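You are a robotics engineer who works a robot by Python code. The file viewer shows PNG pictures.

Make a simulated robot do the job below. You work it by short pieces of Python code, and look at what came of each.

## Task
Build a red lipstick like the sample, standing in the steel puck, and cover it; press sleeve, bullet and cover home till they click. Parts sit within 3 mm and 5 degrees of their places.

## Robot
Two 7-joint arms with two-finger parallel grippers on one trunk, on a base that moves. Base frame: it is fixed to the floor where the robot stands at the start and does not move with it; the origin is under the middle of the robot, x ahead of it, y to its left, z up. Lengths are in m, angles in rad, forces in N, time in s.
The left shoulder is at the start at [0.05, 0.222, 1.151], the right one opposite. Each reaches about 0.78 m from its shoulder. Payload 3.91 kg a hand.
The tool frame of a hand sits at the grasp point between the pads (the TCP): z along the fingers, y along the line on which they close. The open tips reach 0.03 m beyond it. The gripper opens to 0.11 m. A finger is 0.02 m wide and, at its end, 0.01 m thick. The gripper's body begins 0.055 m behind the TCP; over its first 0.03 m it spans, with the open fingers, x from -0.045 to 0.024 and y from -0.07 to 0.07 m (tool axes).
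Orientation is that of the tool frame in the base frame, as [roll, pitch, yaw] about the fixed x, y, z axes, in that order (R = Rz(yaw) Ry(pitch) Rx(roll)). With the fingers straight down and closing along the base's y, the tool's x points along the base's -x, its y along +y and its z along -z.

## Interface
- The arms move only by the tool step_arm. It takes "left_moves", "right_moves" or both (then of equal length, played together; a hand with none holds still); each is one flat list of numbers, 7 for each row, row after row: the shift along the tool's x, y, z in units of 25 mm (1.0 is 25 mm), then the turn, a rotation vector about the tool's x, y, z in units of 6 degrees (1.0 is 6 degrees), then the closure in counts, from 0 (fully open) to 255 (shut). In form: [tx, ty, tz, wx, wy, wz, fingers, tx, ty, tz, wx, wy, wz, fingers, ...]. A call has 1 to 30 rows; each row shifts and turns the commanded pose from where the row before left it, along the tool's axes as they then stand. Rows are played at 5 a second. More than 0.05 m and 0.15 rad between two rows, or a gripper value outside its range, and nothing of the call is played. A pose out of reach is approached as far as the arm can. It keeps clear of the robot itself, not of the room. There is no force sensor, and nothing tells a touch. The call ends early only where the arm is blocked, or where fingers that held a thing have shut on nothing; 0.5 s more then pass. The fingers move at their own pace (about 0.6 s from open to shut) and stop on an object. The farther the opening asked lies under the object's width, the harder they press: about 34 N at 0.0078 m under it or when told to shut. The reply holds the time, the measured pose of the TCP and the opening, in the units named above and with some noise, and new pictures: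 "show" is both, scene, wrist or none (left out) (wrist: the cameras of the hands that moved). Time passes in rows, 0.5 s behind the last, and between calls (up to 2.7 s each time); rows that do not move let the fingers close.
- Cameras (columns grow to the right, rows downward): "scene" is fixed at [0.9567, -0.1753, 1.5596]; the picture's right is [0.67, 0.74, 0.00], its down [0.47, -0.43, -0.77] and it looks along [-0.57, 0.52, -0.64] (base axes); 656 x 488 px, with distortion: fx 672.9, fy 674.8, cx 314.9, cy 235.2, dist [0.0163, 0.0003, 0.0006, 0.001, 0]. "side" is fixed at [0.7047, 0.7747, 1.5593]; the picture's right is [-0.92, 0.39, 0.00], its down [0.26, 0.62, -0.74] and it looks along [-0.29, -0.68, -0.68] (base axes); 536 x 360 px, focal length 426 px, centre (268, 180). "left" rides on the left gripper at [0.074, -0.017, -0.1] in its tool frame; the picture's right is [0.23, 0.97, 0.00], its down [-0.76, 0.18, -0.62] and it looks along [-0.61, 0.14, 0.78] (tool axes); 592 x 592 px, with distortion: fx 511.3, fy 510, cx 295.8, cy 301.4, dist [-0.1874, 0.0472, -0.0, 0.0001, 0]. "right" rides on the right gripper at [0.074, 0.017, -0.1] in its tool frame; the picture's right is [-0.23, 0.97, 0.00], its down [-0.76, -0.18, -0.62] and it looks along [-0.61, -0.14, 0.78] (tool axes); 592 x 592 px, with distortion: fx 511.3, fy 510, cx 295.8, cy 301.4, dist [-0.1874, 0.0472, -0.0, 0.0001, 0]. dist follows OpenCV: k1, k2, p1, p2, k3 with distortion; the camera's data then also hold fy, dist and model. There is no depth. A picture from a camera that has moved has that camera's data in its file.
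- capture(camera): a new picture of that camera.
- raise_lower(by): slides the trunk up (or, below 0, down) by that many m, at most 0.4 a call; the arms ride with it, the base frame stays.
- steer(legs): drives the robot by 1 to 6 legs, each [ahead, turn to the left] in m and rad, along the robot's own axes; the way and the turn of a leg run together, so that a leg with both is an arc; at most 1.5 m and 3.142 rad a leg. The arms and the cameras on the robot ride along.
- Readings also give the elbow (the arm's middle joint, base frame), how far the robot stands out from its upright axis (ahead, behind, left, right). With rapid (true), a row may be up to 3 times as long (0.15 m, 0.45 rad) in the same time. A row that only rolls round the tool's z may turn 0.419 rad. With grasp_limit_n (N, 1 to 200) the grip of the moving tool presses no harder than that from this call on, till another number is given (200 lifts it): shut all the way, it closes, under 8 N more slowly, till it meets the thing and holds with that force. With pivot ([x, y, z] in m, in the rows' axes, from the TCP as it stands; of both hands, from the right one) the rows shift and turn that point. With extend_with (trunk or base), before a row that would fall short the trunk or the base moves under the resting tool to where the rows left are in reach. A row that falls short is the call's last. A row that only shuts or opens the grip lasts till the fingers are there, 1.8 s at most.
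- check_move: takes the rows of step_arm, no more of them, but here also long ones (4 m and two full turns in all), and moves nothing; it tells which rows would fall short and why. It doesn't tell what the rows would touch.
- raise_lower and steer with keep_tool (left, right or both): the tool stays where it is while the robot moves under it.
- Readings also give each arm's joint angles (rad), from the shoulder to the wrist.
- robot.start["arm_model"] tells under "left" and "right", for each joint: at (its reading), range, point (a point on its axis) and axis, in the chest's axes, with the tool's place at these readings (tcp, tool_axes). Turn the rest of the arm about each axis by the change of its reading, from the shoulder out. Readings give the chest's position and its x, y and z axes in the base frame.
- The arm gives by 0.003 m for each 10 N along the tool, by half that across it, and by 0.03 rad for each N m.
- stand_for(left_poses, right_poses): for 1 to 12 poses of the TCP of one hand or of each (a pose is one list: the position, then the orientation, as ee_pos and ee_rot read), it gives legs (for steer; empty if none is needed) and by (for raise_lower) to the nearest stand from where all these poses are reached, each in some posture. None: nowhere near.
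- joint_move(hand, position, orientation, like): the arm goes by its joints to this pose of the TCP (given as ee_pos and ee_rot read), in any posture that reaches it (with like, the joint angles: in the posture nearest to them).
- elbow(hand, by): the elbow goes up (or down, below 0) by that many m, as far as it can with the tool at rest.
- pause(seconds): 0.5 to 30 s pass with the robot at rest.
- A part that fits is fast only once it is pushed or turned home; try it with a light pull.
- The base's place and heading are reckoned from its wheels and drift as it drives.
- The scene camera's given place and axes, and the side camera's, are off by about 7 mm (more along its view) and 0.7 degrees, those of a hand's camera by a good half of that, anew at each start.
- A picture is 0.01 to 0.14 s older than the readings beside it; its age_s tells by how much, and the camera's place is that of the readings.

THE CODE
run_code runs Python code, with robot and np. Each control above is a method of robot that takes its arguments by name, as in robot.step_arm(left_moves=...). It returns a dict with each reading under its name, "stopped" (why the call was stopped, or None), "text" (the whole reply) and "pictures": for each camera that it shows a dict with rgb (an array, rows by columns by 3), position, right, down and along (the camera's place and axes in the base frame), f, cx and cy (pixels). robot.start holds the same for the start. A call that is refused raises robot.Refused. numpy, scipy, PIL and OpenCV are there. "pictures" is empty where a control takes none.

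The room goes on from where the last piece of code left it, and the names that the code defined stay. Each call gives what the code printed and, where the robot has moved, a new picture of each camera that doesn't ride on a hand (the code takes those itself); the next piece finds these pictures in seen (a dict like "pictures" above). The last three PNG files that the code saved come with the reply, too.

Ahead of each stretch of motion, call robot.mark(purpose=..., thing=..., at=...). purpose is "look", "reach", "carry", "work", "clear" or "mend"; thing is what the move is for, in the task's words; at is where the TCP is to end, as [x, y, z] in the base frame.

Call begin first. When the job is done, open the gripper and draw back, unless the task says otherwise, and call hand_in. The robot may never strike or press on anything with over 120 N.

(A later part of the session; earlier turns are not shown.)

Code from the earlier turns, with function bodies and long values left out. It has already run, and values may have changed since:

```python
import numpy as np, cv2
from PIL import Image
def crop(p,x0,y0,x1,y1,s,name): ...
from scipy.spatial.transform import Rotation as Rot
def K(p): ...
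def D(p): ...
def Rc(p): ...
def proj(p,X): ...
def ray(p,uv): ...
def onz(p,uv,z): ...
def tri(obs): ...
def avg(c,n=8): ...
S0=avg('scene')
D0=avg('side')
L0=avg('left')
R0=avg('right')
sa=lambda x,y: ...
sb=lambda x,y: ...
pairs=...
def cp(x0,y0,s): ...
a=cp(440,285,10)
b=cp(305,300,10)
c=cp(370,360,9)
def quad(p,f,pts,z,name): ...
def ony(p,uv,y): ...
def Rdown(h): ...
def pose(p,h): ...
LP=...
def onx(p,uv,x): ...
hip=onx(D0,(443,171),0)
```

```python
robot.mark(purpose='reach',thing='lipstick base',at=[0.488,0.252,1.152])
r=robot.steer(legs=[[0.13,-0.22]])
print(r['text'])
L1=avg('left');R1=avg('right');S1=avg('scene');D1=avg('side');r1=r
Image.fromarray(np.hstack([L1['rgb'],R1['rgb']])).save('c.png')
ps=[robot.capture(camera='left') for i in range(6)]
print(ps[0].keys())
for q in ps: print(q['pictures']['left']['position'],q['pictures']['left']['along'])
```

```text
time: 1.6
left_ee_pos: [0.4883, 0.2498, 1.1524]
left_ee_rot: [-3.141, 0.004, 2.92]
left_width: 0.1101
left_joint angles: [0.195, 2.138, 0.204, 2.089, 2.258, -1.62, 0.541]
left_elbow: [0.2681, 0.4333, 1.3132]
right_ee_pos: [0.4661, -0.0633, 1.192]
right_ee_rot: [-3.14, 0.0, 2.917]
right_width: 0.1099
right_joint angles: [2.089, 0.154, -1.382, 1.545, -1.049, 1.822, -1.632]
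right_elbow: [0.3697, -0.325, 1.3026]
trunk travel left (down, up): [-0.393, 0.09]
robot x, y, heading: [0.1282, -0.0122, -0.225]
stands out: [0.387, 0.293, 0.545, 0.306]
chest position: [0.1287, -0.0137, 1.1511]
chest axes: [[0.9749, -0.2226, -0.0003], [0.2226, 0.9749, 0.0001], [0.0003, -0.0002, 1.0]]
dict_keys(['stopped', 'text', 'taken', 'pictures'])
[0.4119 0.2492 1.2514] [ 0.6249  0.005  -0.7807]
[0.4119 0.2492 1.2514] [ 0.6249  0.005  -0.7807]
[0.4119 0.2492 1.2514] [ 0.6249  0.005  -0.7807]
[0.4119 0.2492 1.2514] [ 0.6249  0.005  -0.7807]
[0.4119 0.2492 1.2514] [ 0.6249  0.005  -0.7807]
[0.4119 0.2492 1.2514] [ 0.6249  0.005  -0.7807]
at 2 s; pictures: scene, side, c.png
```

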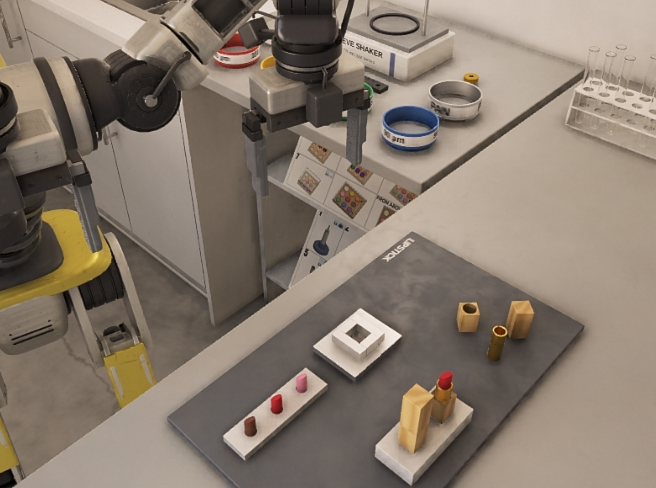

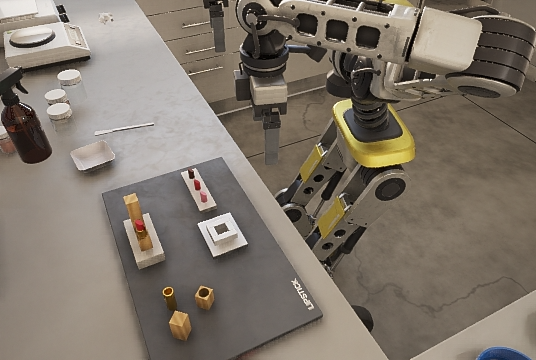

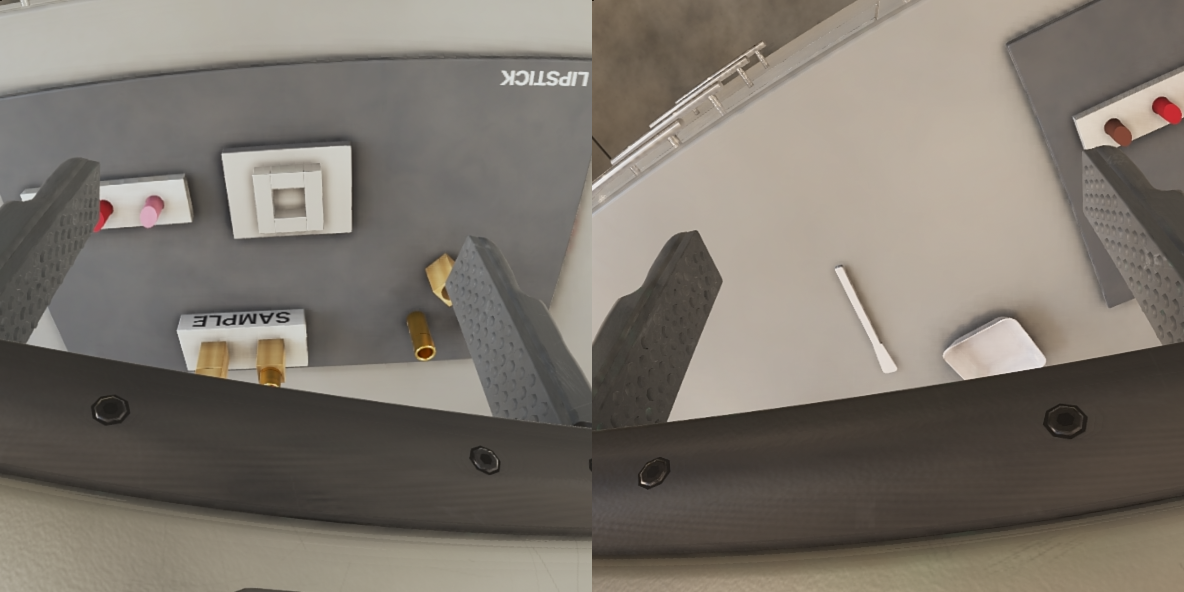

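```python
print(r1['left_ee_pos'],r1['left_ee_rot'],r1['left_joint angles'],r1['left_width'])
def RR(r): return Rot.from_euler('xyz',r['left_ee_rot']).as_matrix()
for r_,p in [(robot.start,L0),(r1,L1)]:
    print(RR(r_).T@(p['position']-r_['left_ee_pos']));print(Rc(p)@RR(r_))
CT=dict(L1);CT['position']=np.array([.074,-.0174,-.1]);M=Rc(L1)@RR(r1);CT['right'],CT['down'],CT['along']=M
def show(p,box,s,name,lines=(),pts=(),gamma=1,cam=None):
    cam=cam or p
    x0,y0,x1,y1=box
    im=np.array(Image.fromarray(p['rgb']).crop(box).resize((int((x1-x0)*s),int((y1-y0)*s)),Image.BICUBIC))
    if gamma!=1: im=(255*(im/255.)**gamma).astype(np.uint8)
    for Ln in lines:
        Ln=np.array(Ln,float)
        if len(Ln)<10: Ln=np.vstack([np.linspace(Ln[i],Ln[i+1],8) for i in range(len(Ln)-1)])
        uv=(proj(cam,Ln)+.5-[x0,y0])*s-.5
        cv2.polylines(im,[np.round(uv*16).astype(np.int32)],False,(0,255,0),1,cv2.LINE_AA,4)
    for X in pts:
        uv=(proj(cam,X)[0]+.5-[x0,y0])*s-.5
        cv2.drawMarker(im,tuple(int(round(v)) for v in uv),(0,255,255),cv2.MARKER_CROSS,12,1)
    Image.fromarray(im).save(name)
def fing(w): return [[(.01,s*w/2,-.03),(.01,s*w/2,.03),(-.01,s*w/2,.03),(-.01,s*w/2,-.03)] for s in (1,-1)]
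show(L1,(0,130,150,360),5,'a.png',fing(.11),gamma=.7,cam=CT)
show(L1,(420,215,592,440),5,'b.png',fing(.11),gamma=.7,cam=CT)
PT={k:tri([(S0,sa(*a_)),(D0,sb(*b_))])[0] for k,(a_,b_) in pairs.items()}
show(L1,(80,120,480,400),3.5,'c.png',pts=PT.values())
```

```text
[0.4883, 0.2498, 1.1524] [-3.141, 0.004, 2.92] [0.195, 2.138, 0.204, 2.089, 2.258, -1.62, 0.541] 0.1101
[ 0.0748 -0.0187 -0.0993]
[[ 0.2283  0.9736 -0.0016]
 [-0.7613  0.1776 -0.6236]
 [-0.6069  0.1436  0.7817]]
[ 0.074  -0.0174 -0.0993]
[[ 0.2254  0.9743 -0.0033]
 [-0.7634  0.1745 -0.622 ]
 [-0.6054  0.1427  0.783 ]]
at 2 s; pictures: a.png, b.png, c.png
```

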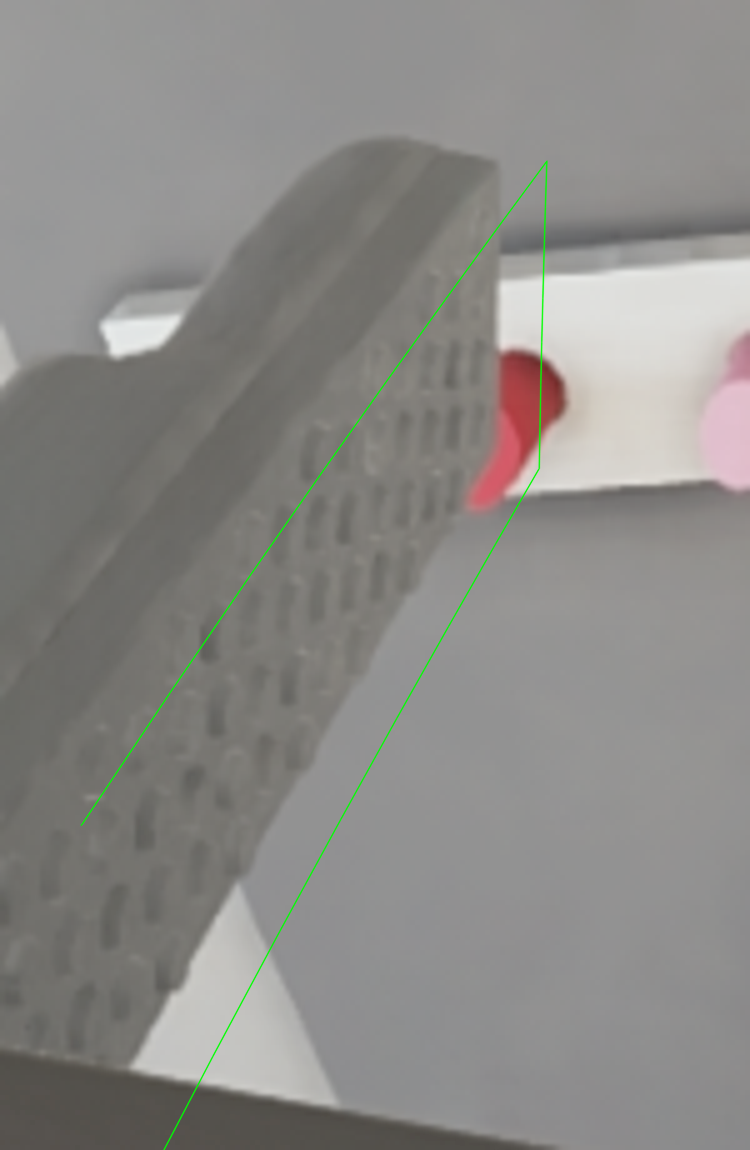

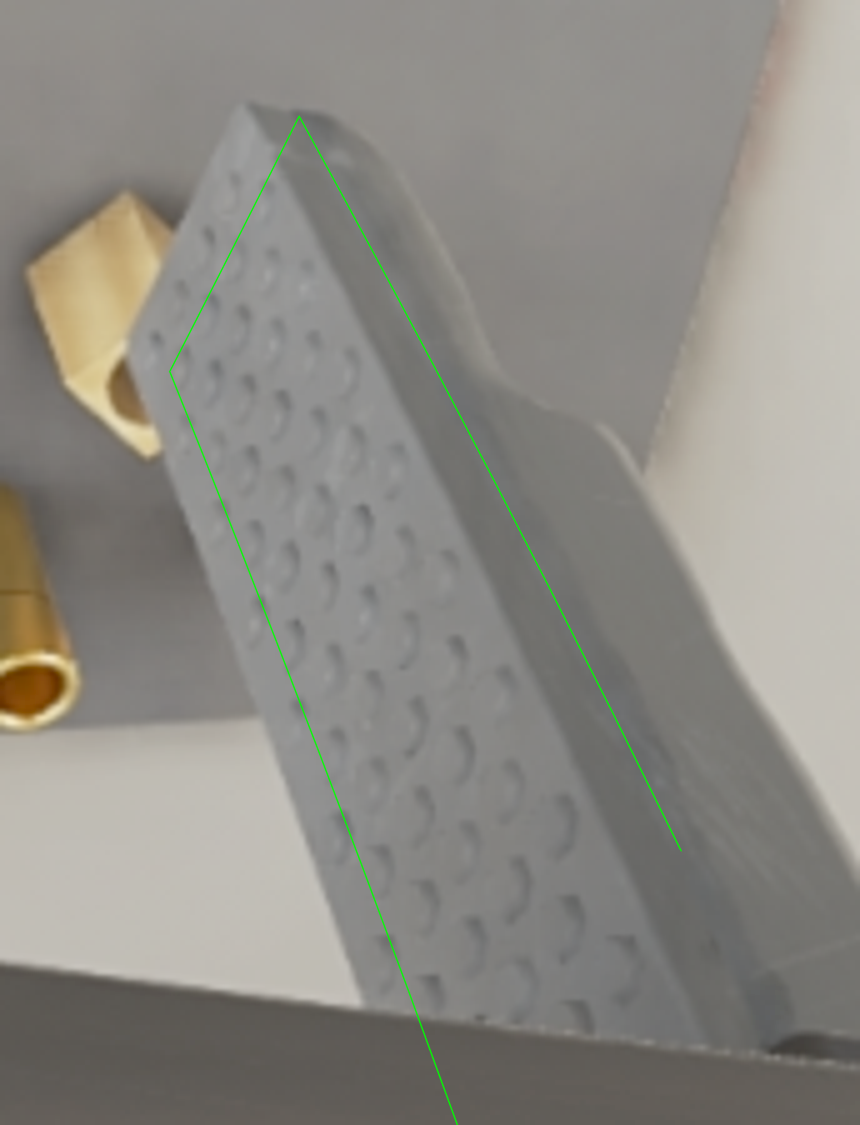

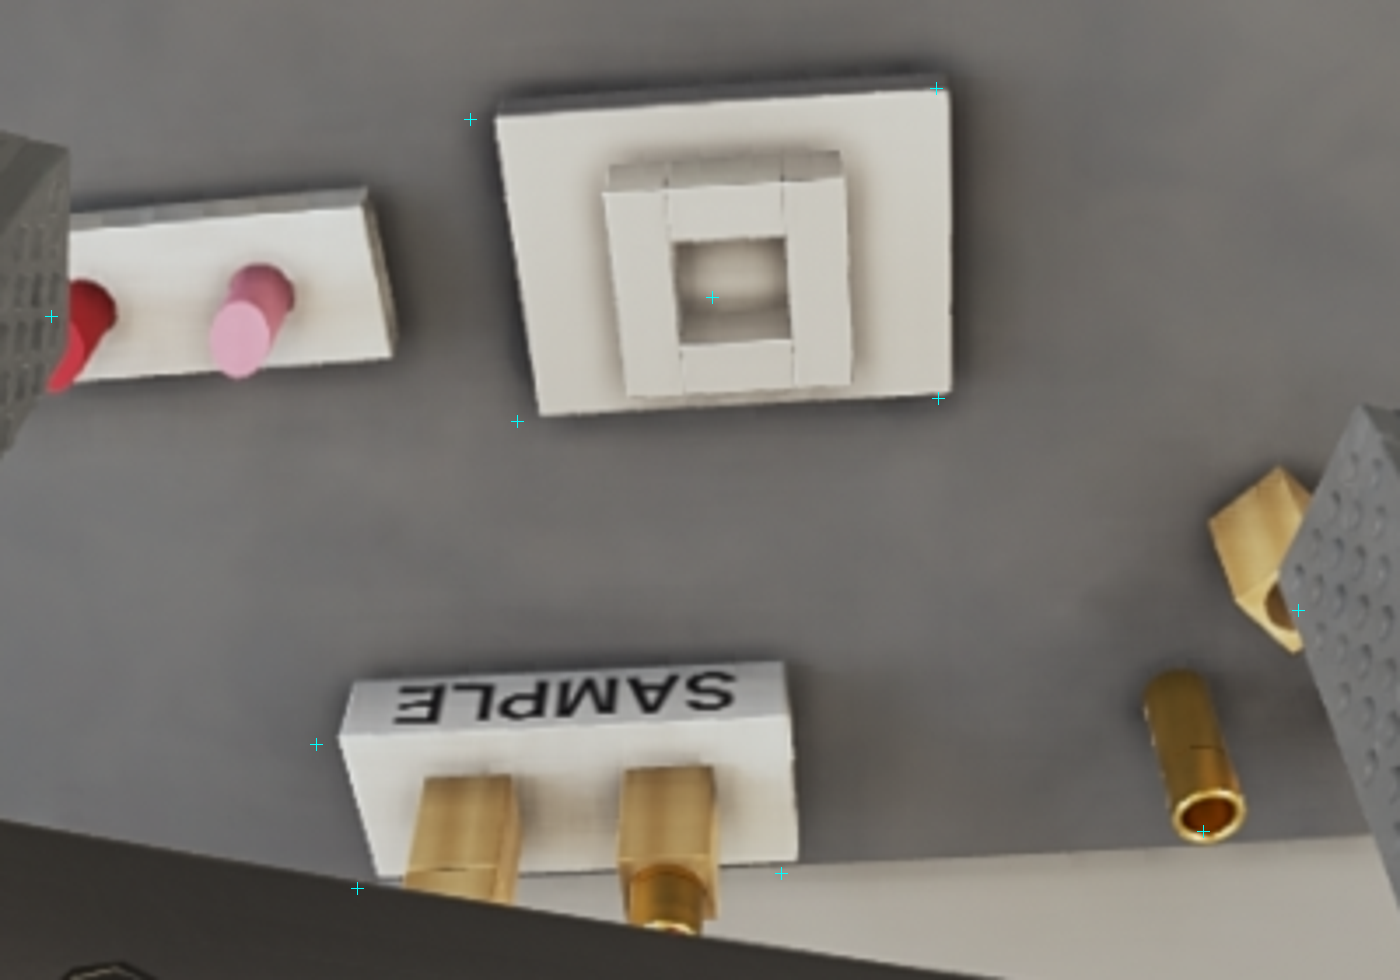

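```python
from scipy.spatial.transform import Slerp
class C: pass
cmd=C();cmd.p=np.array([0.4882,0.2499,1.1521]);cmd.R=Rot.from_euler('xyz',[-3.141,0.003,2.918]).as_matrix();cmd.g=0.
def cnt(w): return float(np.clip(255*(1-w/0.11),0,255))
def mkrows(ps,Rs,gs):
    p,R=cmd.p.copy(),cmd.R.copy();rows=[]
    for q,Q,g in zip(ps,Rs,gs):
        rows+=list(R.T@(q-p)/.025)+list(np.degrees(Rot.from_matrix(R.T@Q).as_rotvec())/6)+[g];p,R=q,Q
    return [float(v) for v in rows]
def plan(way,R=None,g=None,v=.03,n=None,rot=(0,1),gr=(0,1),rad=.02):
    W=[cmd.p]+[np.array(w,float) for w in way]
    pts=[W[0]]
    for i in range(1,len(W)-1):
        d0=W[i-1]-W[i];d1=W[i+1]-W[i];l0=np.linalg.norm(d0);l1=np.linalg.norm(d1)
        A=W[i]+d0/l0*min(rad,l0*.5);B=W[i]+d1/l1*min(rad,l1*.5)
        pts+=[(1-t)**2*A+2*t*(1-t)*W[i]+t*t*B for t in np.linspace(0,1,10)]
    pts=np.array(pts+[W[-1]]);s=np.r_[0,np.cumsum(np.linalg.norm(np.diff(pts,axis=0),axis=1)+1e-9)]
    R=cmd.R if R is None else R; g=cmd.g if g is None else g
    rv=Rot.from_matrix(cmd.R.T@R).as_rotvec()
    if n is None: n=int(max(2,np.ceil(1.5*s[-1]/v),np.ceil(1.5*np.linalg.norm(rv)/.13/(rot[1]-rot[0]))))
    n=min(n,30)
    t=np.arange(1,n+1)/n;u=3*t*t-2*t**3
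    ps=[np.array([np.interp(x*s[-1],s,pts[:,k]) for k in range(3)]) for x in u]
    Rs=[cmd.R@Rot.from_rotvec(rv*np.clip((x-rot[0])/(rot[1]-rot[0]),0,1)).as_matrix() for x in u]
    gs=[cmd.g+(g-cmd.g)*np.clip((x-gr[0])/(gr[1]-gr[0]),0,1) for x in u]
    return ps,Rs,gs
LOG=[]
def play(pl,**kw):
    r=robot.step_arm(left_moves=mkrows(*pl),**kw)
    cmd.p,cmd.R,cmd.g=pl[0][-1].copy(),pl[1][-1].copy(),pl[2][-1]
    e=np.array(r['left_ee_pos'])-cmd.p;er=Rot.from_matrix(RR(r)@cmd.R.T).as_rotvec()
    print('t',r['time'],'stopped',r['stopped'],'pos',r['left_ee_pos'],'err mm',np.round(e*1e3,1),'rot err deg',np.round(np.degrees(er),2),'w',r['left_width'],'q',r['left_joint angles'],'chest',r['chest position'])
    if r['stopped']: print(r['text'])
    LOG.append((cmd.p.copy(),cmd.R.copy(),r));return r
def go(way,R=None,g=None,kw={},**k): return play(plan(way,R,g,**k),**kw)
pl=plan([[.62,.352,1.07],[.646,.372,1.02]],Rdown(-41),cnt(.042),v=.04,rad=.05)
print(len(pl[0]),robot.check_move(left_moves=mkrows(*pl))['text'])
print(robot.check_move(left_moves=mkrows([np.array(p) for p in ([.646,.372,1.02],[.646,.372,.96],[.577,.245,1.0],[.702,.357,1.03],[.702,.357,.97],[.587,.105,1.05],[.587,.105,.95],[.697,.41,1.06],[.697,.41,.96])],[Rdown(h) for h in (-41,-41,4,4,4,4,4,-39,-39)],[100]*9))['text'])
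```

```text
10 every row is in reach
every row is in reach
at 2 s; pictures: scene, side
```

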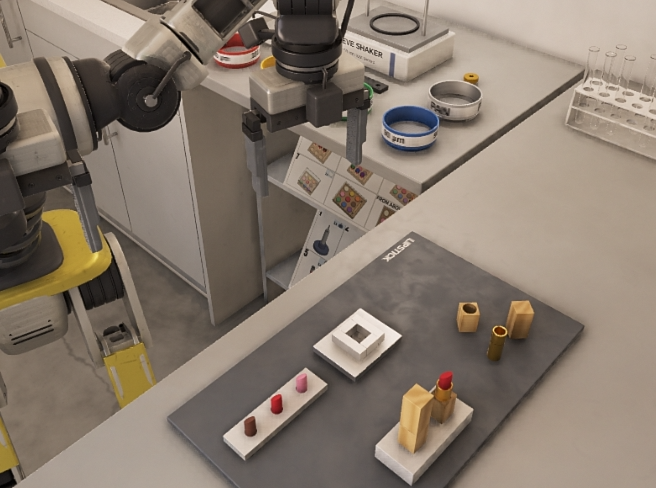

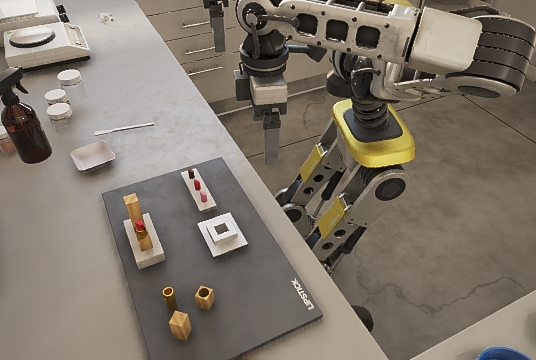

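```python
robot.mark(purpose='reach',thing='lipstick base',at=[.646,.372,.963])
r=play(pl)
SN={0:dict(r=robot.start,left=L0,scene=S0,side=D0),1:dict(r=r1,left=L1,scene=S1,side=D1)}
def snap(r,n=5):
    k=max(SN)+1; SN[k]=dict(r=r,left=avg('left',n),scene=avg('scene',n),side=avg('side',n),cp=cmd.p.copy(),cR=cmd.R.copy()); print('snap',k); return k
k=snap(r)
crop(SN[k]['left'],0,0,592,440,2.2,'a.png');crop(SN[k]['scene'],400,180,580,380,5,'b.png');crop(SN[k]['side'],130,200,270,350,6,'c.png')
```

```text
t 4.2 stopped None pos [0.6452, 0.3717, 1.0176] err mm [-0.8 -0.3 -2.4] rot err deg [ 0.03 -0.1   0.23] w 0.0414 q [-0.513, 2.026, 0.295, 1.482, 1.995, -1.361, -0.438] chest [0.129, -0.0136, 1.1511]
snap 2
at 4 s; pictures: scene, side, a.png, b.png, c.png
```

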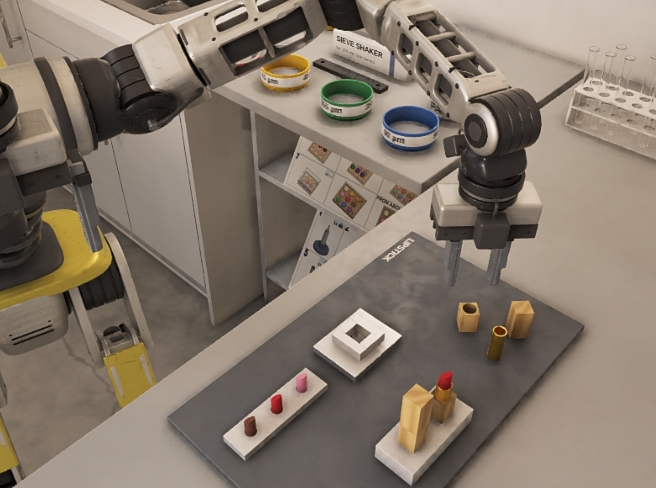

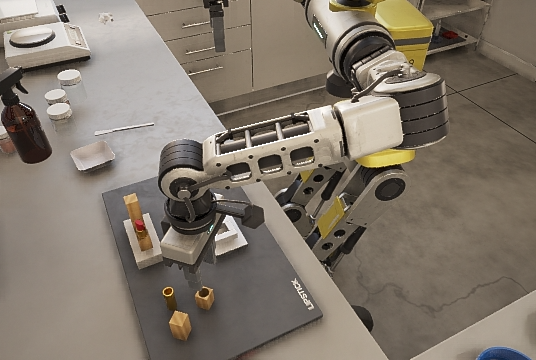

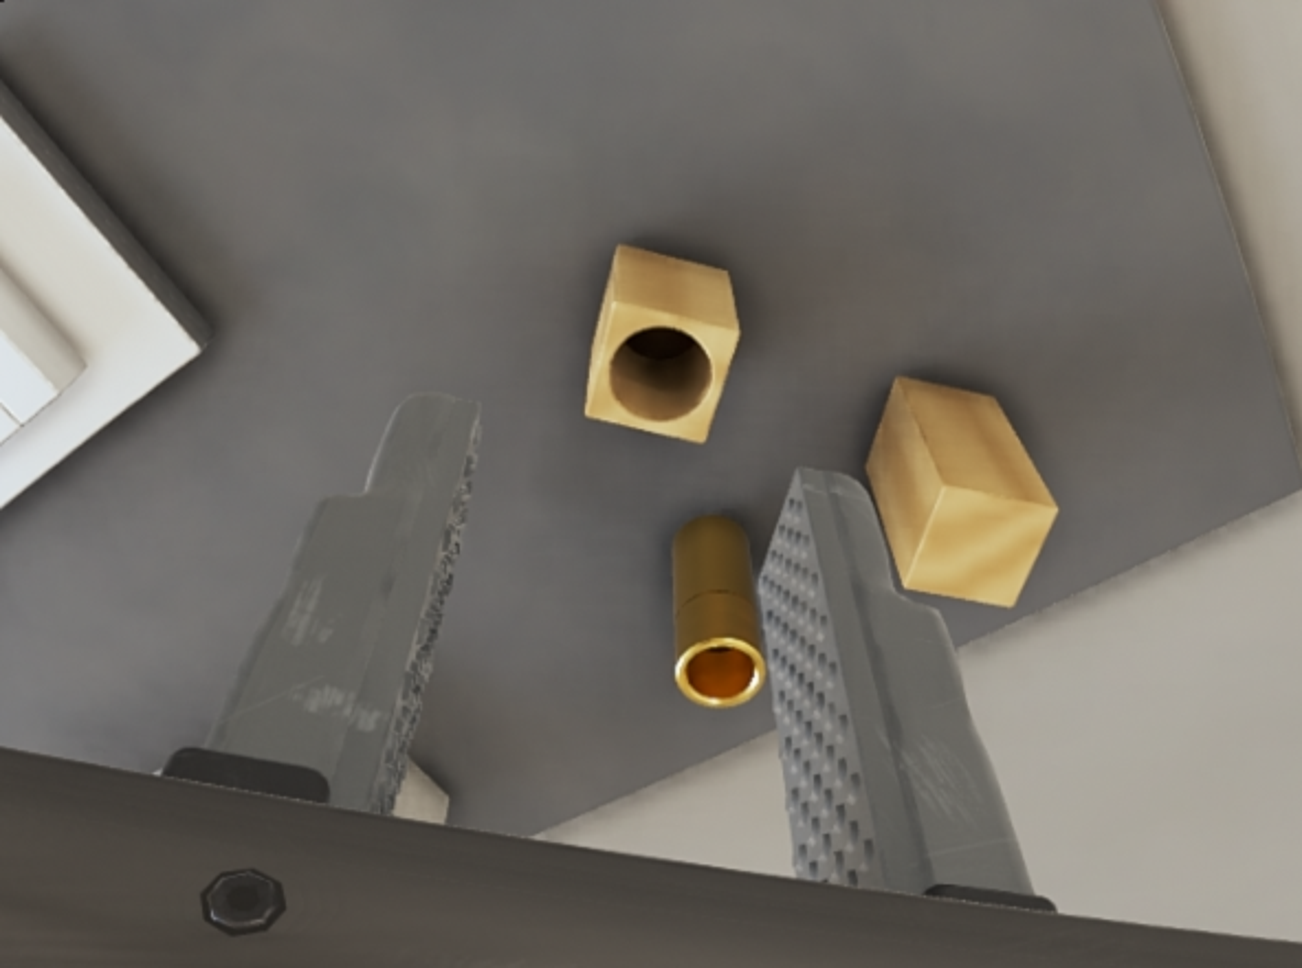

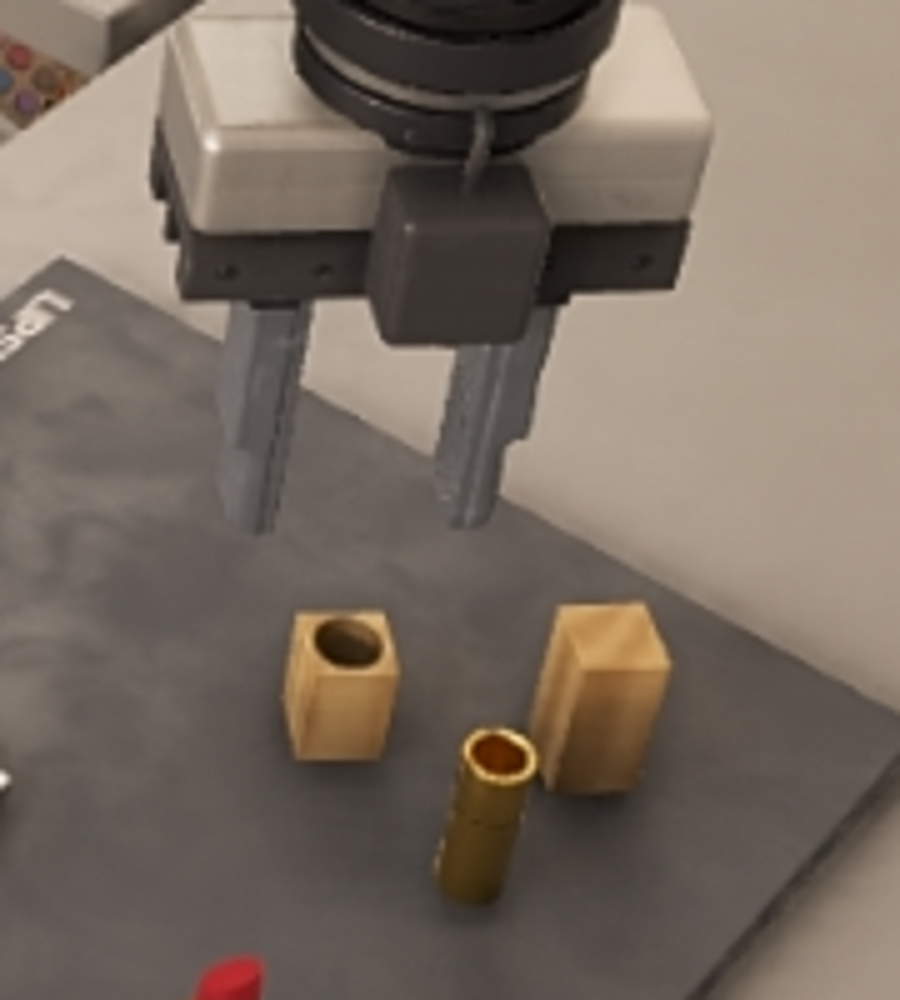

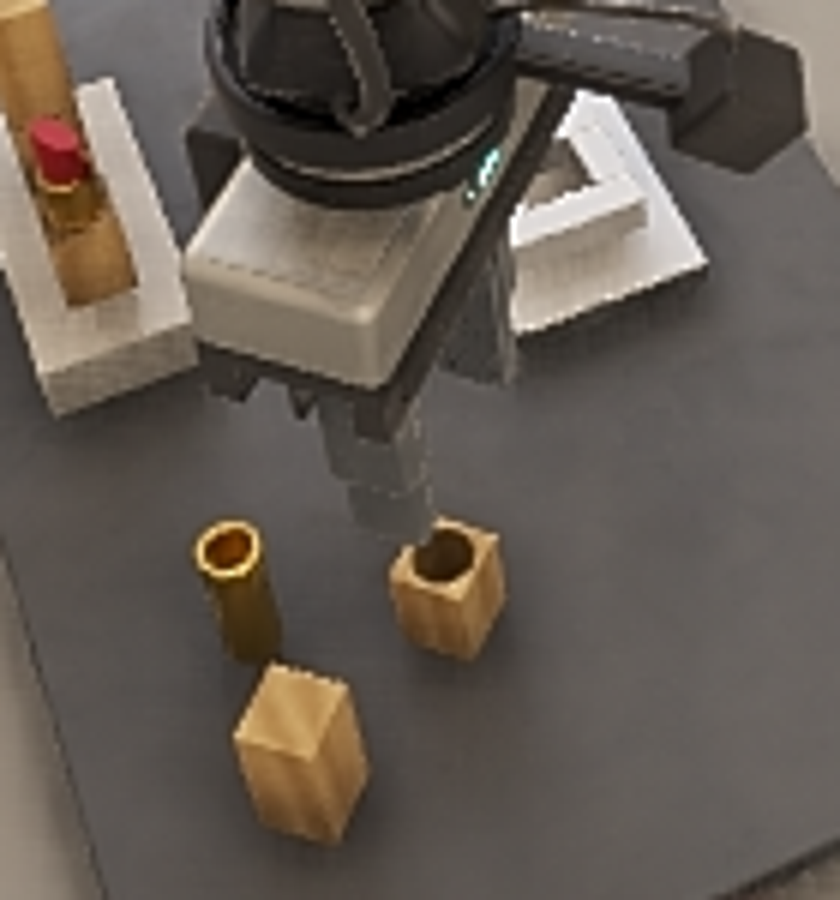

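```python
src=r'''
from scipy.ndimage import map_coordinates, gaussian_filter
V={};PR={}
def par(n,v,s): 
    V[n]=float(v);PR[n]=(float(v),float(s))
def par6(n,st,sr):
    for i in range(6): par(f'{n}{i}',0,st if i<3 else sr)
def get6(P,n): return np.array([P[f'{n}{i}'] for i in range(3)]),cv2.Rodrigues(np.array([P[f'{n}{i}'] for i in range(3,6)]))[0]
def Rz(a): c,s=np.cos(a),np.sin(a); return np.array([[c,-s,0],[s,c,0],[0,0,1.]])
def tool(P,k):
    s=SN[k]
    if 'p0' not in s: s['p0']=np.array(s['r']['left_ee_pos']);s['R0']=RR(s['r'])
    t,R=get6(P,f't{k}_'); return s['p0']+t,R@s['R0']
def handeye(P):
    t,R=get6(P,'he'); return HE_t+t,HE_R@R.T
def camera(P,k,c):
    if c=='left':
        p,R=tool(P,k);t,M=handeye(P); return p+R@t,M@R.T
    t,R=get6(P,c); return FIX[c][0]+t,FIX[c][1]@R.T
def camd(k,c,P=None):
    p,M=camera(P or V,k,c);d=dict(SN[k][c]);d['position']=p;d['right'],d['down'],d['along']=M;return d
def fproj(d,p,M,X):
    Y=(X-p)@M.T;x=Y[:,0]/Y[:,2];y=Y[:,1]/Y[:,2];k1,k2,p1,p2,_=D(d);r=x*x+y*y;f=1+k1*r+k2*r*r
    return np.c_[(x*f+2*p1*x*y+p2*(r+2*x*x))*d['f']+d['cx'],(y*f+p1*(r+2*y*y)+2*p2*x*y)*d.get('fy',d['f'])+d['cy']]
TT=np.linspace(.1,.9,12)[:,None];AA=np.linspace(0,2*np.pi,48,endpoint=False);SG=np.array([[1,1],[-1,1],[-1,-1],[1,-1.]])
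def curves(sol,cp,TT=TT):
    out=[]
    for n,kind,R,t,d in sol:
        if kind in('box','sq'):
            c=SG*d[:2]; top=np.c_[c,np.full(4,d[-1])]@R.T+t
            for i in range(4): out.append((f'{n}.t{i}',top[i]+TT*(top[(i+1)%4]-top[i])))
            if kind=='box':
                bot=np.c_[c,np.full(4,d[2])]@R.T+t
                for i in range(4):
                    out.append((f'{n}.b{i}',bot[i]+TT*(bot[(i+1)%4]-bot[i])));out.append((f'{n}.v{i}',bot[i]+TT*(top[i]-bot[i])))
        elif kind in('cyl','circ'):
            c=np.c_[np.cos(AA),np.sin(AA)]*d[0]
            out.append((f'{n}.t',np.c_[c,np.full(len(AA),d[-1])]@R.T+t))
            if kind=='cyl':
                out.append((f'{n}.b',np.c_[c,np.full(len(AA),d[1])]@R.T+t))
                q=R.T@(cp-t);a=np.arctan2(q[1],q[0]);b=np.arccos(min(1,d[0]/np.hypot(*q[:2])))
                for j,s in enumerate((1,-1)):
                    xy=d[0]*np.array([np.cos(a+s*b),np.sin(a+s*b)]);A=R@np.r_[xy,d[1]]+t;B=R@np.r_[xy,d[2]]+t
                    out.append((f'{n}.s{j}',A+TT*(B-A)))
        elif kind=='pts': out.append((n,d@R.T+t))
    return out
def hidden(sol,cp,X,eps=1.5e-4):
    h=np.zeros(len(X),bool)
    for n,kind,R,t,d in sol:
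        if kind not in('box','cyl','occ'): continue
        o=R.T@(cp-t);v=(X-t)@R-o;v[np.abs(v)<1e-12]=1e-12
        if kind=='cyl':
            a=(v[:,:2]**2).sum(1);b=v[:,:2]@o[:2];c=o[:2]@o[:2]-(d[0]-eps)**2;dd=b*b-a*c;ok=dd>0;sq=np.sqrt(np.abs(dd))
            z0=(d[1]+eps-o[2])/v[:,2];z1=(d[2]-eps-o[2])/v[:,2]
            lo=np.maximum((-b-sq)/a,np.minimum(z0,z1));hi=np.minimum((-b+sq)/a,np.maximum(z0,z1));h|=ok&(lo<hi)&(lo<1)&(hi>0)
        else:
            A=(np.array([-d[0],-d[1],d[2]])+eps-o)/v;B=(np.array([d[0],d[1],d[3]])-eps-o)/v
            lo=np.minimum(A,B).max(1);hi=np.maximum(A,B).min(1);h|=(lo<hi)&(lo<1)&(hi>0)
    return h
def occl(P,k,c):
    p,R=tool(P,k);w=SN[k]['r']['left_width'];m=.0012 if c=='left' else .003
    o=[('f','occ',R,p+R@[0,s*(w/2+.006),0],(.0102+m,.006+m,-.06,.03+m)) for s in(1,-1)]+[('f','occ',R,p+R@[0,s*(w/2+.009),0],(.0115+m,.009+m,-.06,.008+m)) for s in(1,-1)]
    if c!='left': o+=[('b','occ',R,p,(.032,.078,-.12,-.05)),('b','occ',R,p+R@[.022,0,0],(.078,.045,-.3,-.05))]
    return o
FL=np.diag([-1.,1,-1])
def partpose(P,k,n):
    st=SN[k]['st'].get(n)
    if st is None: return None
    q=f'{n}_{st}_';R=Rz(P[q+'a']) if q+'a' in P else np.eye(3)
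    if q+'rx' in P: R=cv2.Rodrigues(np.array([P[q+'rx'],P[q+'ry'],0]))[0]@R
    t=np.array([P[q+'x'],P[q+'y'],P[q+'z'] if q+'z' in P else (P['zm'] if st=='m' else P['zp'])])
    if st[0]=='h':
        p,Rt=tool(P,k);Rt=Rt@FL; return Rt@R,p+Rt@t
    return R,t
def solids(P,k):
    s=[];Z=lambda n:(Rz(P[n+'a']),np.array([P[n+'x'],P[n+'y'],0]))
    R,t=Z('pk');s+=[('plate','box',R,t,(P['plx'],P['ply'],P['zm'],P['zp'])),('ring','box',R,t,(P['rg'],P['rg'],P['zp'],P['zr'])),('hole','sq',R,t,(P['ho'],P['ho'],P['zr']))]
    R,t=Z('tr');s+=[('tray','box',R,t,(P['trhx'],P['trhy'],P['zm'],P['zt']))]
    R,t=Z('sd');s+=[('stand','box',R,t,(P['sdhx'],P['sdhy'],P['zm'],P['zs'])),('o','occ',R,t+R@[0,.025,0],(.014,.014,.93,1.01))]
    R,t=Z('sm');s+=[('samp','box',R,t,(P['hw'],P['hw'],P['zs'],P['zs']+P['hsm']))]
    R,t=Z('mt');s+=[('mat','sq',R,t,(P['mthx'],P['mthy'],P['zm']))]
    q=partpose(P,k,'base')
    if q: s+=[('base','box',*q,(P['hw'],P['hw'],0,P['hb'])),('bore','circ',*q,(P['rb'],P['hb']))]
    q=partpose(P,k,'cover')
    if q: s+=[('cover','box',*q,(P['hw'],P['hw'],0,P['hc']))]
    q=partpose(P,k,'sleeve')
    if q: s+=[('sleeve','cyl',*q,(P['rs'],0,P['hs']))]
    q=partpose(P,k,'bullet')
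    if q: s+=[('bullet','cyl',*q,(P['ru'],0,P['hu']-P['ru']*P['su'])),('slant','pts',*q,np.c_[P['ru']*np.cos(AA),P['ru']*np.sin(AA),P['hu']+P['su']*P['ru']*np.cos(AA)])]
    return s
SKIP=('plate.b','plate.v','ring.b','ring.v','tray.b','tray.v','samp.b','bullet.t','mat.t1')
OB={};MP=[]
def extract(k,c,rng=3,thr=6,skip=()):
    d=SN[k][c];p,M=camera(V,k,c);sol=solids(V,k);cu=curves(sol,p)
    X=np.vstack([x for n,x in cu]);names=np.concatenate([[n]*len(x) for n,x in cu])
    uv=fproj(d,p,M,X);tg=np.vstack([np.gradient(fproj(d,p,M,x),axis=0) for n,x in cu]);sp=np.linalg.norm(tg,axis=1);tg/=sp[:,None]+1e-9;nr=np.c_[-tg[:,1],tg[:,0]]
    H,W=d['rgb'].shape[:2];Y=(X-p)@M.T
    ok=~hidden(sol+occl(V,k,c),p,X)&(uv>6).all(1)&(uv<[W-7,H-7]).all(1)&(Y[:,2]>0)&(np.hypot(Y[:,0],Y[:,1])<Y[:,2])
    if c=='left': ok&=uv[:,1]<333+uv[:,0]*.145
    sk=SKIP+tuple(skip)+tuple(SN[k].get('skip_'+c,()))
    ok&=np.array([not n.startswith(sk) for n in names])
    im=d['rgb'].astype(float);ss=np.arange(-rng-1.5,rng+1.51,.125);I=[];O=[]
    for i in np.where(ok)[0]:
        hw=min(2.5,sp[i]/2) if names[i][-1].isdigit() else .7
        g=uv[i]+ss[:,None,None]*nr[i]+np.linspace(-hw,hw,5)[None,:,None]*tg[i]
        pr=np.stack([map_coordinates(im[...,j],[g[...,1],g[...,0]],order=1).mean(1) for j in range(3)],1)
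        gr=np.linalg.norm(gaussian_filter(pr,(5,0),order=(1,0),mode='nearest'),axis=1)*8
        j=np.argmax(gr*(np.abs(ss)<=rng)*np.exp(-.3*(ss/rng)**2))
        while 0<j<len(ss)-1 and max(gr[j-1],gr[j+1])>gr[j]: j+=1 if gr[j+1]>gr[j-1] else -1
        if gr[j]<thr or abs(ss[j])>rng: continue
        I.append(i);O.append(uv[i]+ss[j]*nr[i])
    I=np.array(I,int);OB[k,c]=(I,np.array(O).reshape(-1,2),nr[I],np.minimum(1,np.sqrt(sp[I]/3)),names[I])
def vres(P,k,c):
    I,O,N,w,_=OB[k,c];p,M=camera(P,k,c);X=np.vstack([x for n,x in curves(solids(P,k),p)])[I]
    return ((fproj(SN[k][c],p,M,X)-O)*N).sum(1)*w/.6
def mres(P,m):
    k,c,f,uv,s=m;p,M=camera(P,k,c);return (fproj(SN[k][c],p,M,np.atleast_2d(f(P,k)))[0]-uv)/s
class Tr(dict):
    def __getitem__(s,k): s.used.add(k); return dict.__getitem__(s,k)
def solve(free=None,it=5,verbose=False):
    names=[n for n in V if free is None or n.startswith(tuple(free))];ix={n:i for i,n in enumerate(names)}
    blocks=[(lambda P,a=a:vres(P,*a),.8) for a in OB if len(OB[a][0])]+[(lambda P,m=m:mres(P,m),50) for m in MP]
    for _ in range(it):
        H=np.diag([1/PR[n][1]**2 for n in names]);g=np.array([(V[n]-PR[n][0])/PR[n][1]**2 for n in names])
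        for f,cs in blocks:
            T=Tr(V);T.used=set();r=f(T);u=[n for n in T.used if n in ix]
            if not u: continue
            J=[]
            for n in u:
                Q=dict(V);Q[n]+=1e-6;J.append((f(Q)-r)/1e-6)
            J=np.array(J);w=1/(1+(r/cs)**2);ii=[ix[n] for n in u]
            H[np.ix_(ii,ii)]+=(J*w)@J.T;g[ii]+=(J*w)@r
        dx=-np.linalg.solve(H,g)
        for n in names: V[n]+=dx[ix[n]]
    global SD; SD=dict(zip(names,np.sqrt(np.diag(np.linalg.inv(H)))))
def rep(*pre):
    print('  '.join(f"{n}={V[n]*1e3:.2f}({SD.get(n,0)*1e3:.2f})" for n in V if n.startswith(pre)))
def overlay(k,c,box,s,name,gamma=1,dots=True):
    d=camd(k,c);p,M=camera(V,k,c);sol=solids(V,k);x0,y0,x1,y1=box
    im=np.array(Image.fromarray(d['rgb']).crop(box).resize((int((x1-x0)*s),int((y1-y0)*s)),Image.BICUBIC));im=(255*(im/255.)**gamma).astype(np.uint8)
    f=lambda uv:np.round(np.clip((uv+.5-[x0,y0])*s-.5,-1e5,1e5)*16).astype(np.int32)
    for n,X in curves(sol,p,np.linspace(0,1,24)[:,None]):
        Y=(X-p)@M.T;h=hidden(sol+occl(V,k,c),p,X)|(np.hypot(Y[:,0],Y[:,1])>Y[:,2]);uv=f(fproj(d,p,M,X))
        if n=='bullet.t': continue
        for i in range(len(X)-1):
            if not(h[i] or h[i+1]): cv2.line(im,tuple(map(int,uv[i])),tuple(map(int,uv[i+1])),(0,255,0),1,cv2.LINE_AA,4)
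    if dots and (k,c) in OB:
        for q in f(OB[k,c][1]): cv2.circle(im,tuple(map(int,q)),24,(255,0,255),-1,cv2.LINE_AA,4)
    Image.fromarray(im).save(name)
def fc(sx,sy):
    def f(P,k):
        p,R=tool(P,k);return p+R@[sx*P['fx'],sy*(SN[k]['r']['left_width']/2+P['fo']),.03]
    return f
def cor(n,i=None):
    def f(P,k):
        _,kind,R,t,d=[s for s in solids(P,k) if s[0]==n][0]
        return R@(np.r_[SG[i]*d[:2],d[-1]] if i is not None else np.array([0,0,d[-1]]))+t
    return f
'''
exec(src)
HE_t=np.array([.074,-.0174,-.1]);u_,_,v_=np.linalg.svd(sum(Rc(SN[k]['left'])@RR(SN[k]['r']) for k in SN));HE_R=u_@v_
FIX={c:(SN[0][c]['position'],Rc(SN[0][c])) for c in('scene','side')}
par6('he',.003,.005);par6('scene',.008,.01);par6('side',.008,.01)
par6('t0_',.003,.006);par6('t1_',.0006,.002);par6('t2_',.0006,.002)
print('mat',[onz(S0,uv,.915) for uv in[(412,232),(584,326),(167,417)]])
a4=np.radians(4)
for n,(x,y) in dict(pk=(.577,.243),tr=(.587,.102),sd=(.72,.202),sm=(.722,.177),mt=(.63,.235)).items(): par(n+'x',x,.05);par(n+'y',y,.05);par(n+'a',a4,.1)
for n,v in dict(plx=.035,ply=.045,zm=.915,zp=.923,zr=.937,rg=.0235,ho=.0116,trhx=.017,trhy=.066,zt=.925,sdhx=.025,sdhy=.055,zs=.935,hw=.011,hsm=.078,mthx=.145,mthy=.23,hb=.032,rb=.009,hc=.046,rs=.0085,hs=.046).items(): par(n,v,.02)
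par('fx',.0093,.001);par('fo',0,.0004)
for n,(x,y,an) in dict(base=(.647,.370,-41),cover=(.697,.409,-39),sleeve=(.702,.355,None)).items():
    par(n+'_m_x',x,.05);par(n+'_m_y',y,.05)
    if an: par(n+'_m_a',np.radians(an),.2)
for k in SN: SN[k]['st']=dict(base='m',cover='m',sleeve='m')
mp={'base top':cor('base'),'sleeve top':cor('sleeve'),'cover top':cor('cover'),'puck hole':cor('hole'),'plate -x-y':cor('plate',2),'plate -x+y':cor('plate',1),'plate +x+y':cor('plate',0),'plate +x-y':cor('plate',3),'sample cover':cor('samp'),'stand +x-y':cor('stand',3),'stand +x+y':cor('stand',0),'stand-x-y':cor('stand',2)}
MP.clear()
for n,f in mp.items(): MP+= [(1,'scene',f,sa(*pairs[n][0]),1),(1,'side',f,sb(*pairs[n][1]),1)]
c1=cp(80,120,3.5);c2=cp(0,0,2.2);c0=cp(0,100,2.4)
for f,q in [(cor('plate',2),(496,116)),(cor('plate',1),(949,90)),(cor('plate',0),(951,392)),(cor('plate',3),(540,416)),(cor('hole'),(733,291)),(cor('stand',2),(338,736)),(cor('stand',0),(799,859)),(cor('sleeve'),(1208,815)),(cor('tray',1),(362,205)),(cor('tray',0),(392,356))]: MP.append((1,'left',f,c1(*q),1))
for f,q in [(cor('base',2),(612,302)),(cor('base',1),(740,331)),(cor('base',0),(705,443)),(cor('base',3),(584,415)),(cor('cover',2),(945,486)),(cor('cover',0),(1013,607)),(cor('sleeve'),(720,672)),(cor('plate',0),(201,350))]: MP.append((2,'left',f,c2(*q),1))
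for f,q in [(cor('plate',2),(204,540)),(cor('plate',1),(438,570)),(cor('mat',1),(949,501))]: MP.append((0,'left',f,c0(*q),1))
for f,q in [(cor('tray',1),sa(423,391)),(cor('tray',0),sa(511,458)),(cor('tray',2),sa(93,665)),(cor('tray',3),sa(181,746)),(cor('mat',1),(412,231.5)),(cor('mat',0),(584,326)),(cor('mat',2),(167,417))]: MP.append((1,'scene',f,np.array(q),1))
for f,q in [(cor('tray',0),sb(603,367)),(cor('tray',3),sb(485,134)),(cor('mat',3),sb(12,260)),(cor('mat',2),sb(730,40))]: MP.append((1,'side',f,np.array(q),1))
FP=[(1,'left',fc(1,-1),cp(0,130,5)(499,162),.5),(1,'left',fc(-1,-1),cp(0,130,5)(499,440),1.5),(1,'left',fc(1,1),cp(420,215,5)(245,102),.5),(1,'left',fc(-1,1),cp(420,215,5)(125,348),.7),
(2,'left',fc(1,-1),c2(481,402),.7),(2,'left',fc(1,1),c2(799,467),.7),(2,'left',fc(-1,1),c2(759,578),1),(2,'scene',fc(-1,-1),cp(400,180,5)(273,533),.7),(2,'scene',fc(-1,1),cp(400,180,5)(452,529),.7)]
MP+=FP
import time;t0=time.time();solve();print(time.time()-t0)
print(np.round([np.linalg.norm(mres(V,m)) for m in MP],1));rep('')
MP[:]=FP
views=[(0,'left'),(1,'left'),(2,'left'),(1,'scene'),(1,'side')]
for rng in (3,2,1.5):
    for v in views: extract(*v,rng=rng)
    solve(it=4)
print(time.time()-t0);rep('');print([(v,len(OB[v][0]),np.median(np.abs(vres(V,*v)))*.6) for v in views]);print([mres(V,m)*m[-1] for m in MP])
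overlay(2,'left',(0,0,592,400),2.4,'a.png');overlay(1,'left',(0,40,592,400),2.4,'b.png');overlay(1,'scene',(200,270,560,488),4,'c.png')
```

```text
mat [array([0.4745, 0.4615, 0.915 ]), array([0.7495, 0.4813, 0.915 ]), array([0.5065, 0.008 , 0.915 ])]
1.6051781177520752
[0.2 0.1 0.3 0.4 0.6 0.3 0.4 0.3 0.1 0.2 0.2 0.1 0.4 0.1 0.4 0.3 0.1 0.2 0.1 0.4 0.3 0.5 0.4 0.7 0.4 0.2 0.2 0.5 0.2 0.1 0.5 0.2 0.1 0.3 0.5 0.4 0.3
 0.6 0.4 0.3 0.2 0.1 0.1 0.1 0.1 0.1 0.2 0.1 0.2 0.  0.1 0.2 0.2 0.6 0.1 0.3 1.1 0.8 0.6 1.3 1.  0.5 1.5 0.3 1.1]
he0=0.76(0.57)  he1=3.76(0.53)  he2=-2.76(0.58)  he3=1.48(2.99)  he4=3.64(3.64)  he5=6.56(1.93)  scene0=0.26(4.25)  scene1=4.79(4.02)  scene2=-2.33(4.15)  scene3=-3.45(5.16)  scene4=-0.79(5.16)  scene5=-5.82(4.12)  side0=-3.87(4.42)  side1=-1.26(3.59)  side2=-2.74(5.39)  side3=7.26(5.56)  side4=-2.47(5.96)  side5=4.34(4.61)  t0_0=0.28(2.25)  t0_1=-1.39(1.88)  t0_2=0.63(2.18)  t0_3=-1.10(4.98)  t0_4=-0.77(5.09)  t0_5=-2.01(4.85)  t1_0=-0.25(0.55)  t1_1=-0.16(0.54)  t1_2=-0.23(0.57)  t1_3=-0.43(1.87)  t1_4=1.21(1.84)  t1_5=-0.20(1.86)  t2_0=0.26(0.56)  t2_1=0.19(0.54)  t2_2=0.26(0.57)  t2_3=-0.13(1.96)  t2_4=-0.23(1.97)  t2_5=0.13(1.95)  pkx=579.01(0.75)  pky=247.75(0.78)  pka=63.16(5.67)  trx=588.19(1.13)  try=108.32(1.22)  tra=67.80(9.08)  sdx=721.72(1.10)  sdy=206.61(1.02)  sda=64.69(10.50)  smx=723.12(1.47)  smy=181.37(1.64)  sma=69.81(100.00)  mtx=629.09(1.17)  mty=251.18(1.33)  mta=63.62(4.84)  plx=34.74(0.31)  ply=44.91(0.30)  zm=907.30(1.59)  zp=918.54(1.10)  zr=932.77(1.46)  rg=23.50(20.00)  ho=11.60(20.00)  trhx=17.86(0.42)  trhy=64.71(0.61)  zt=918.44(1.39)  sdhx=24.49(0.58)  sdhy=55.14(0.53)  zs=930.24(1.28)  hw=10.81(0.14)  hsm=79.00(1.89)  mthx=138.81(0.89)  mthy=228.54(1.20)  hb=34.15(1.74)  rb=9.00(20.00)  hc=48.00(1.69)  rs=8.50(20.00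)  hs=47.39(1.59)  fx=9.46(0.12)  fo=0.50(0.17)  base_m_x=650.09(0.80)  base_m_y=374.91(0.66)  base_m_a=-734.65(12.99)  cover_m_x=699.86(1.00)  cover_m_y=412.45(0.70)  cover_m_a=-686.49(17.94)  sleeve_m_x=703.80(0.97)  sleeve_m_y=359.33(0.74)
5.673079013824463
he0=0.86(0.37)  he1=3.87(0.31)  he2=-2.96(0.46)  he3=2.19(1.57)  he4=3.75(1.91)  he5=6.87(1.65)  scene0=-0.52(2.11)  scene1=4.34(1.83)  scene2=-2.57(1.85)  scene3=-3.32(1.55)  scene4=-0.53(1.91)  scene5=-7.35(2.17)  side0=-3.09(1.95)  side1=-0.55(1.64)  side2=-6.87(2.29)  side3=2.79(2.20)  side4=-1.45(2.34)  side5=3.09(2.17)  t0_0=0.96(1.50)  t0_1=-1.12(1.65)  t0_2=-0.51(1.46)  t0_3=-3.47(3.79)  t0_4=-0.38(4.98)  t0_5=-0.91(4.34)  t1_0=-0.27(0.51)  t1_1=-0.28(0.50)  t1_2=-0.36(0.50)  t1_3=0.78(1.53)  t1_4=1.20(1.63)  t1_5=-1.25(1.42)  t2_0=0.25(0.51)  t2_1=0.30(0.50)  t2_2=0.46(0.50)  t2_3=-1.12(1.52)  t2_4=0.31(1.63)  t2_5=1.07(1.45)  pkx=578.94(0.54)  pky=247.61(0.50)  pka=63.40(2.88)  trx=587.71(0.70)  try=108.01(0.78)  tra=64.36(4.12)  sdx=721.42(0.76)  sdy=206.54(0.64)  sda=64.96(3.15)  smx=722.67(0.80)  smy=182.08(0.69)  sma=56.56(10.00)  mtx=623.45(18.51)  mty=250.48(1.34)  mta=64.96(2.45)  plx=34.91(0.12)  ply=45.09(0.14)  zm=909.73(0.84)  zp=918.81(0.80)  zr=932.76(0.78)  rg=23.35(0.09)  ho=11.49(0.08)  trhx=18.01(0.12)  trhy=64.97(0.28)  zt=919.15(0.83)  sdhx=24.76(0.13)  sdhy=55.04(0.17)  zs=930.77(0.81)  hw=10.90(0.04)  hsm=78.14(0.50)  mthx=144.37(18.53)  mthy=228.70(0.66)  hb=31.43(0.22)  rb=8.75(0.04)  hc=45.22(0.22)  rs=8.18(0.06)  hs=44.16(0.21)  fx=9.47(0.11)  fo=0.56(0.16)  base_m_x=650.32(0.60)  base_m_y=374.82(0.50)  base_m_a=-741.14(4.60)  cover_m_x=700.11(0.70)  cover_m_y=412.46(0.57)  cover_m_a=-684.51(4.81)  sleeve_m_x=704.30(0.69)  sleeve_m_y=359.08(0.53)
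[((0, 'left'), 40, np.float64(0.12086751482638979)), ((1, 'left'), 416, np.float64(0.1317967243224026)), ((2, 'left'), 327, np.float64(0.1282857758691972)), ((1, 'scene'), 696, np.float64(0.09829189317613858)), ((1, 'side'), 703, np.float64(0.0911372611749298))]
[array([ 0.0598, -0.5671]), array([-0.4651,  1.0693]), array([-0.2069,  0.2356]), array([ 0.467 , -0.7423]), array([0.2533, 0.5756]), array([-0.3072, -0.0134]), array([0.2145, 1.4931]), array([0.1611, 0.0666]), array([-0.6203, -0.0282])]
at 4 s; pictures: a.png, b.png, c.png
```

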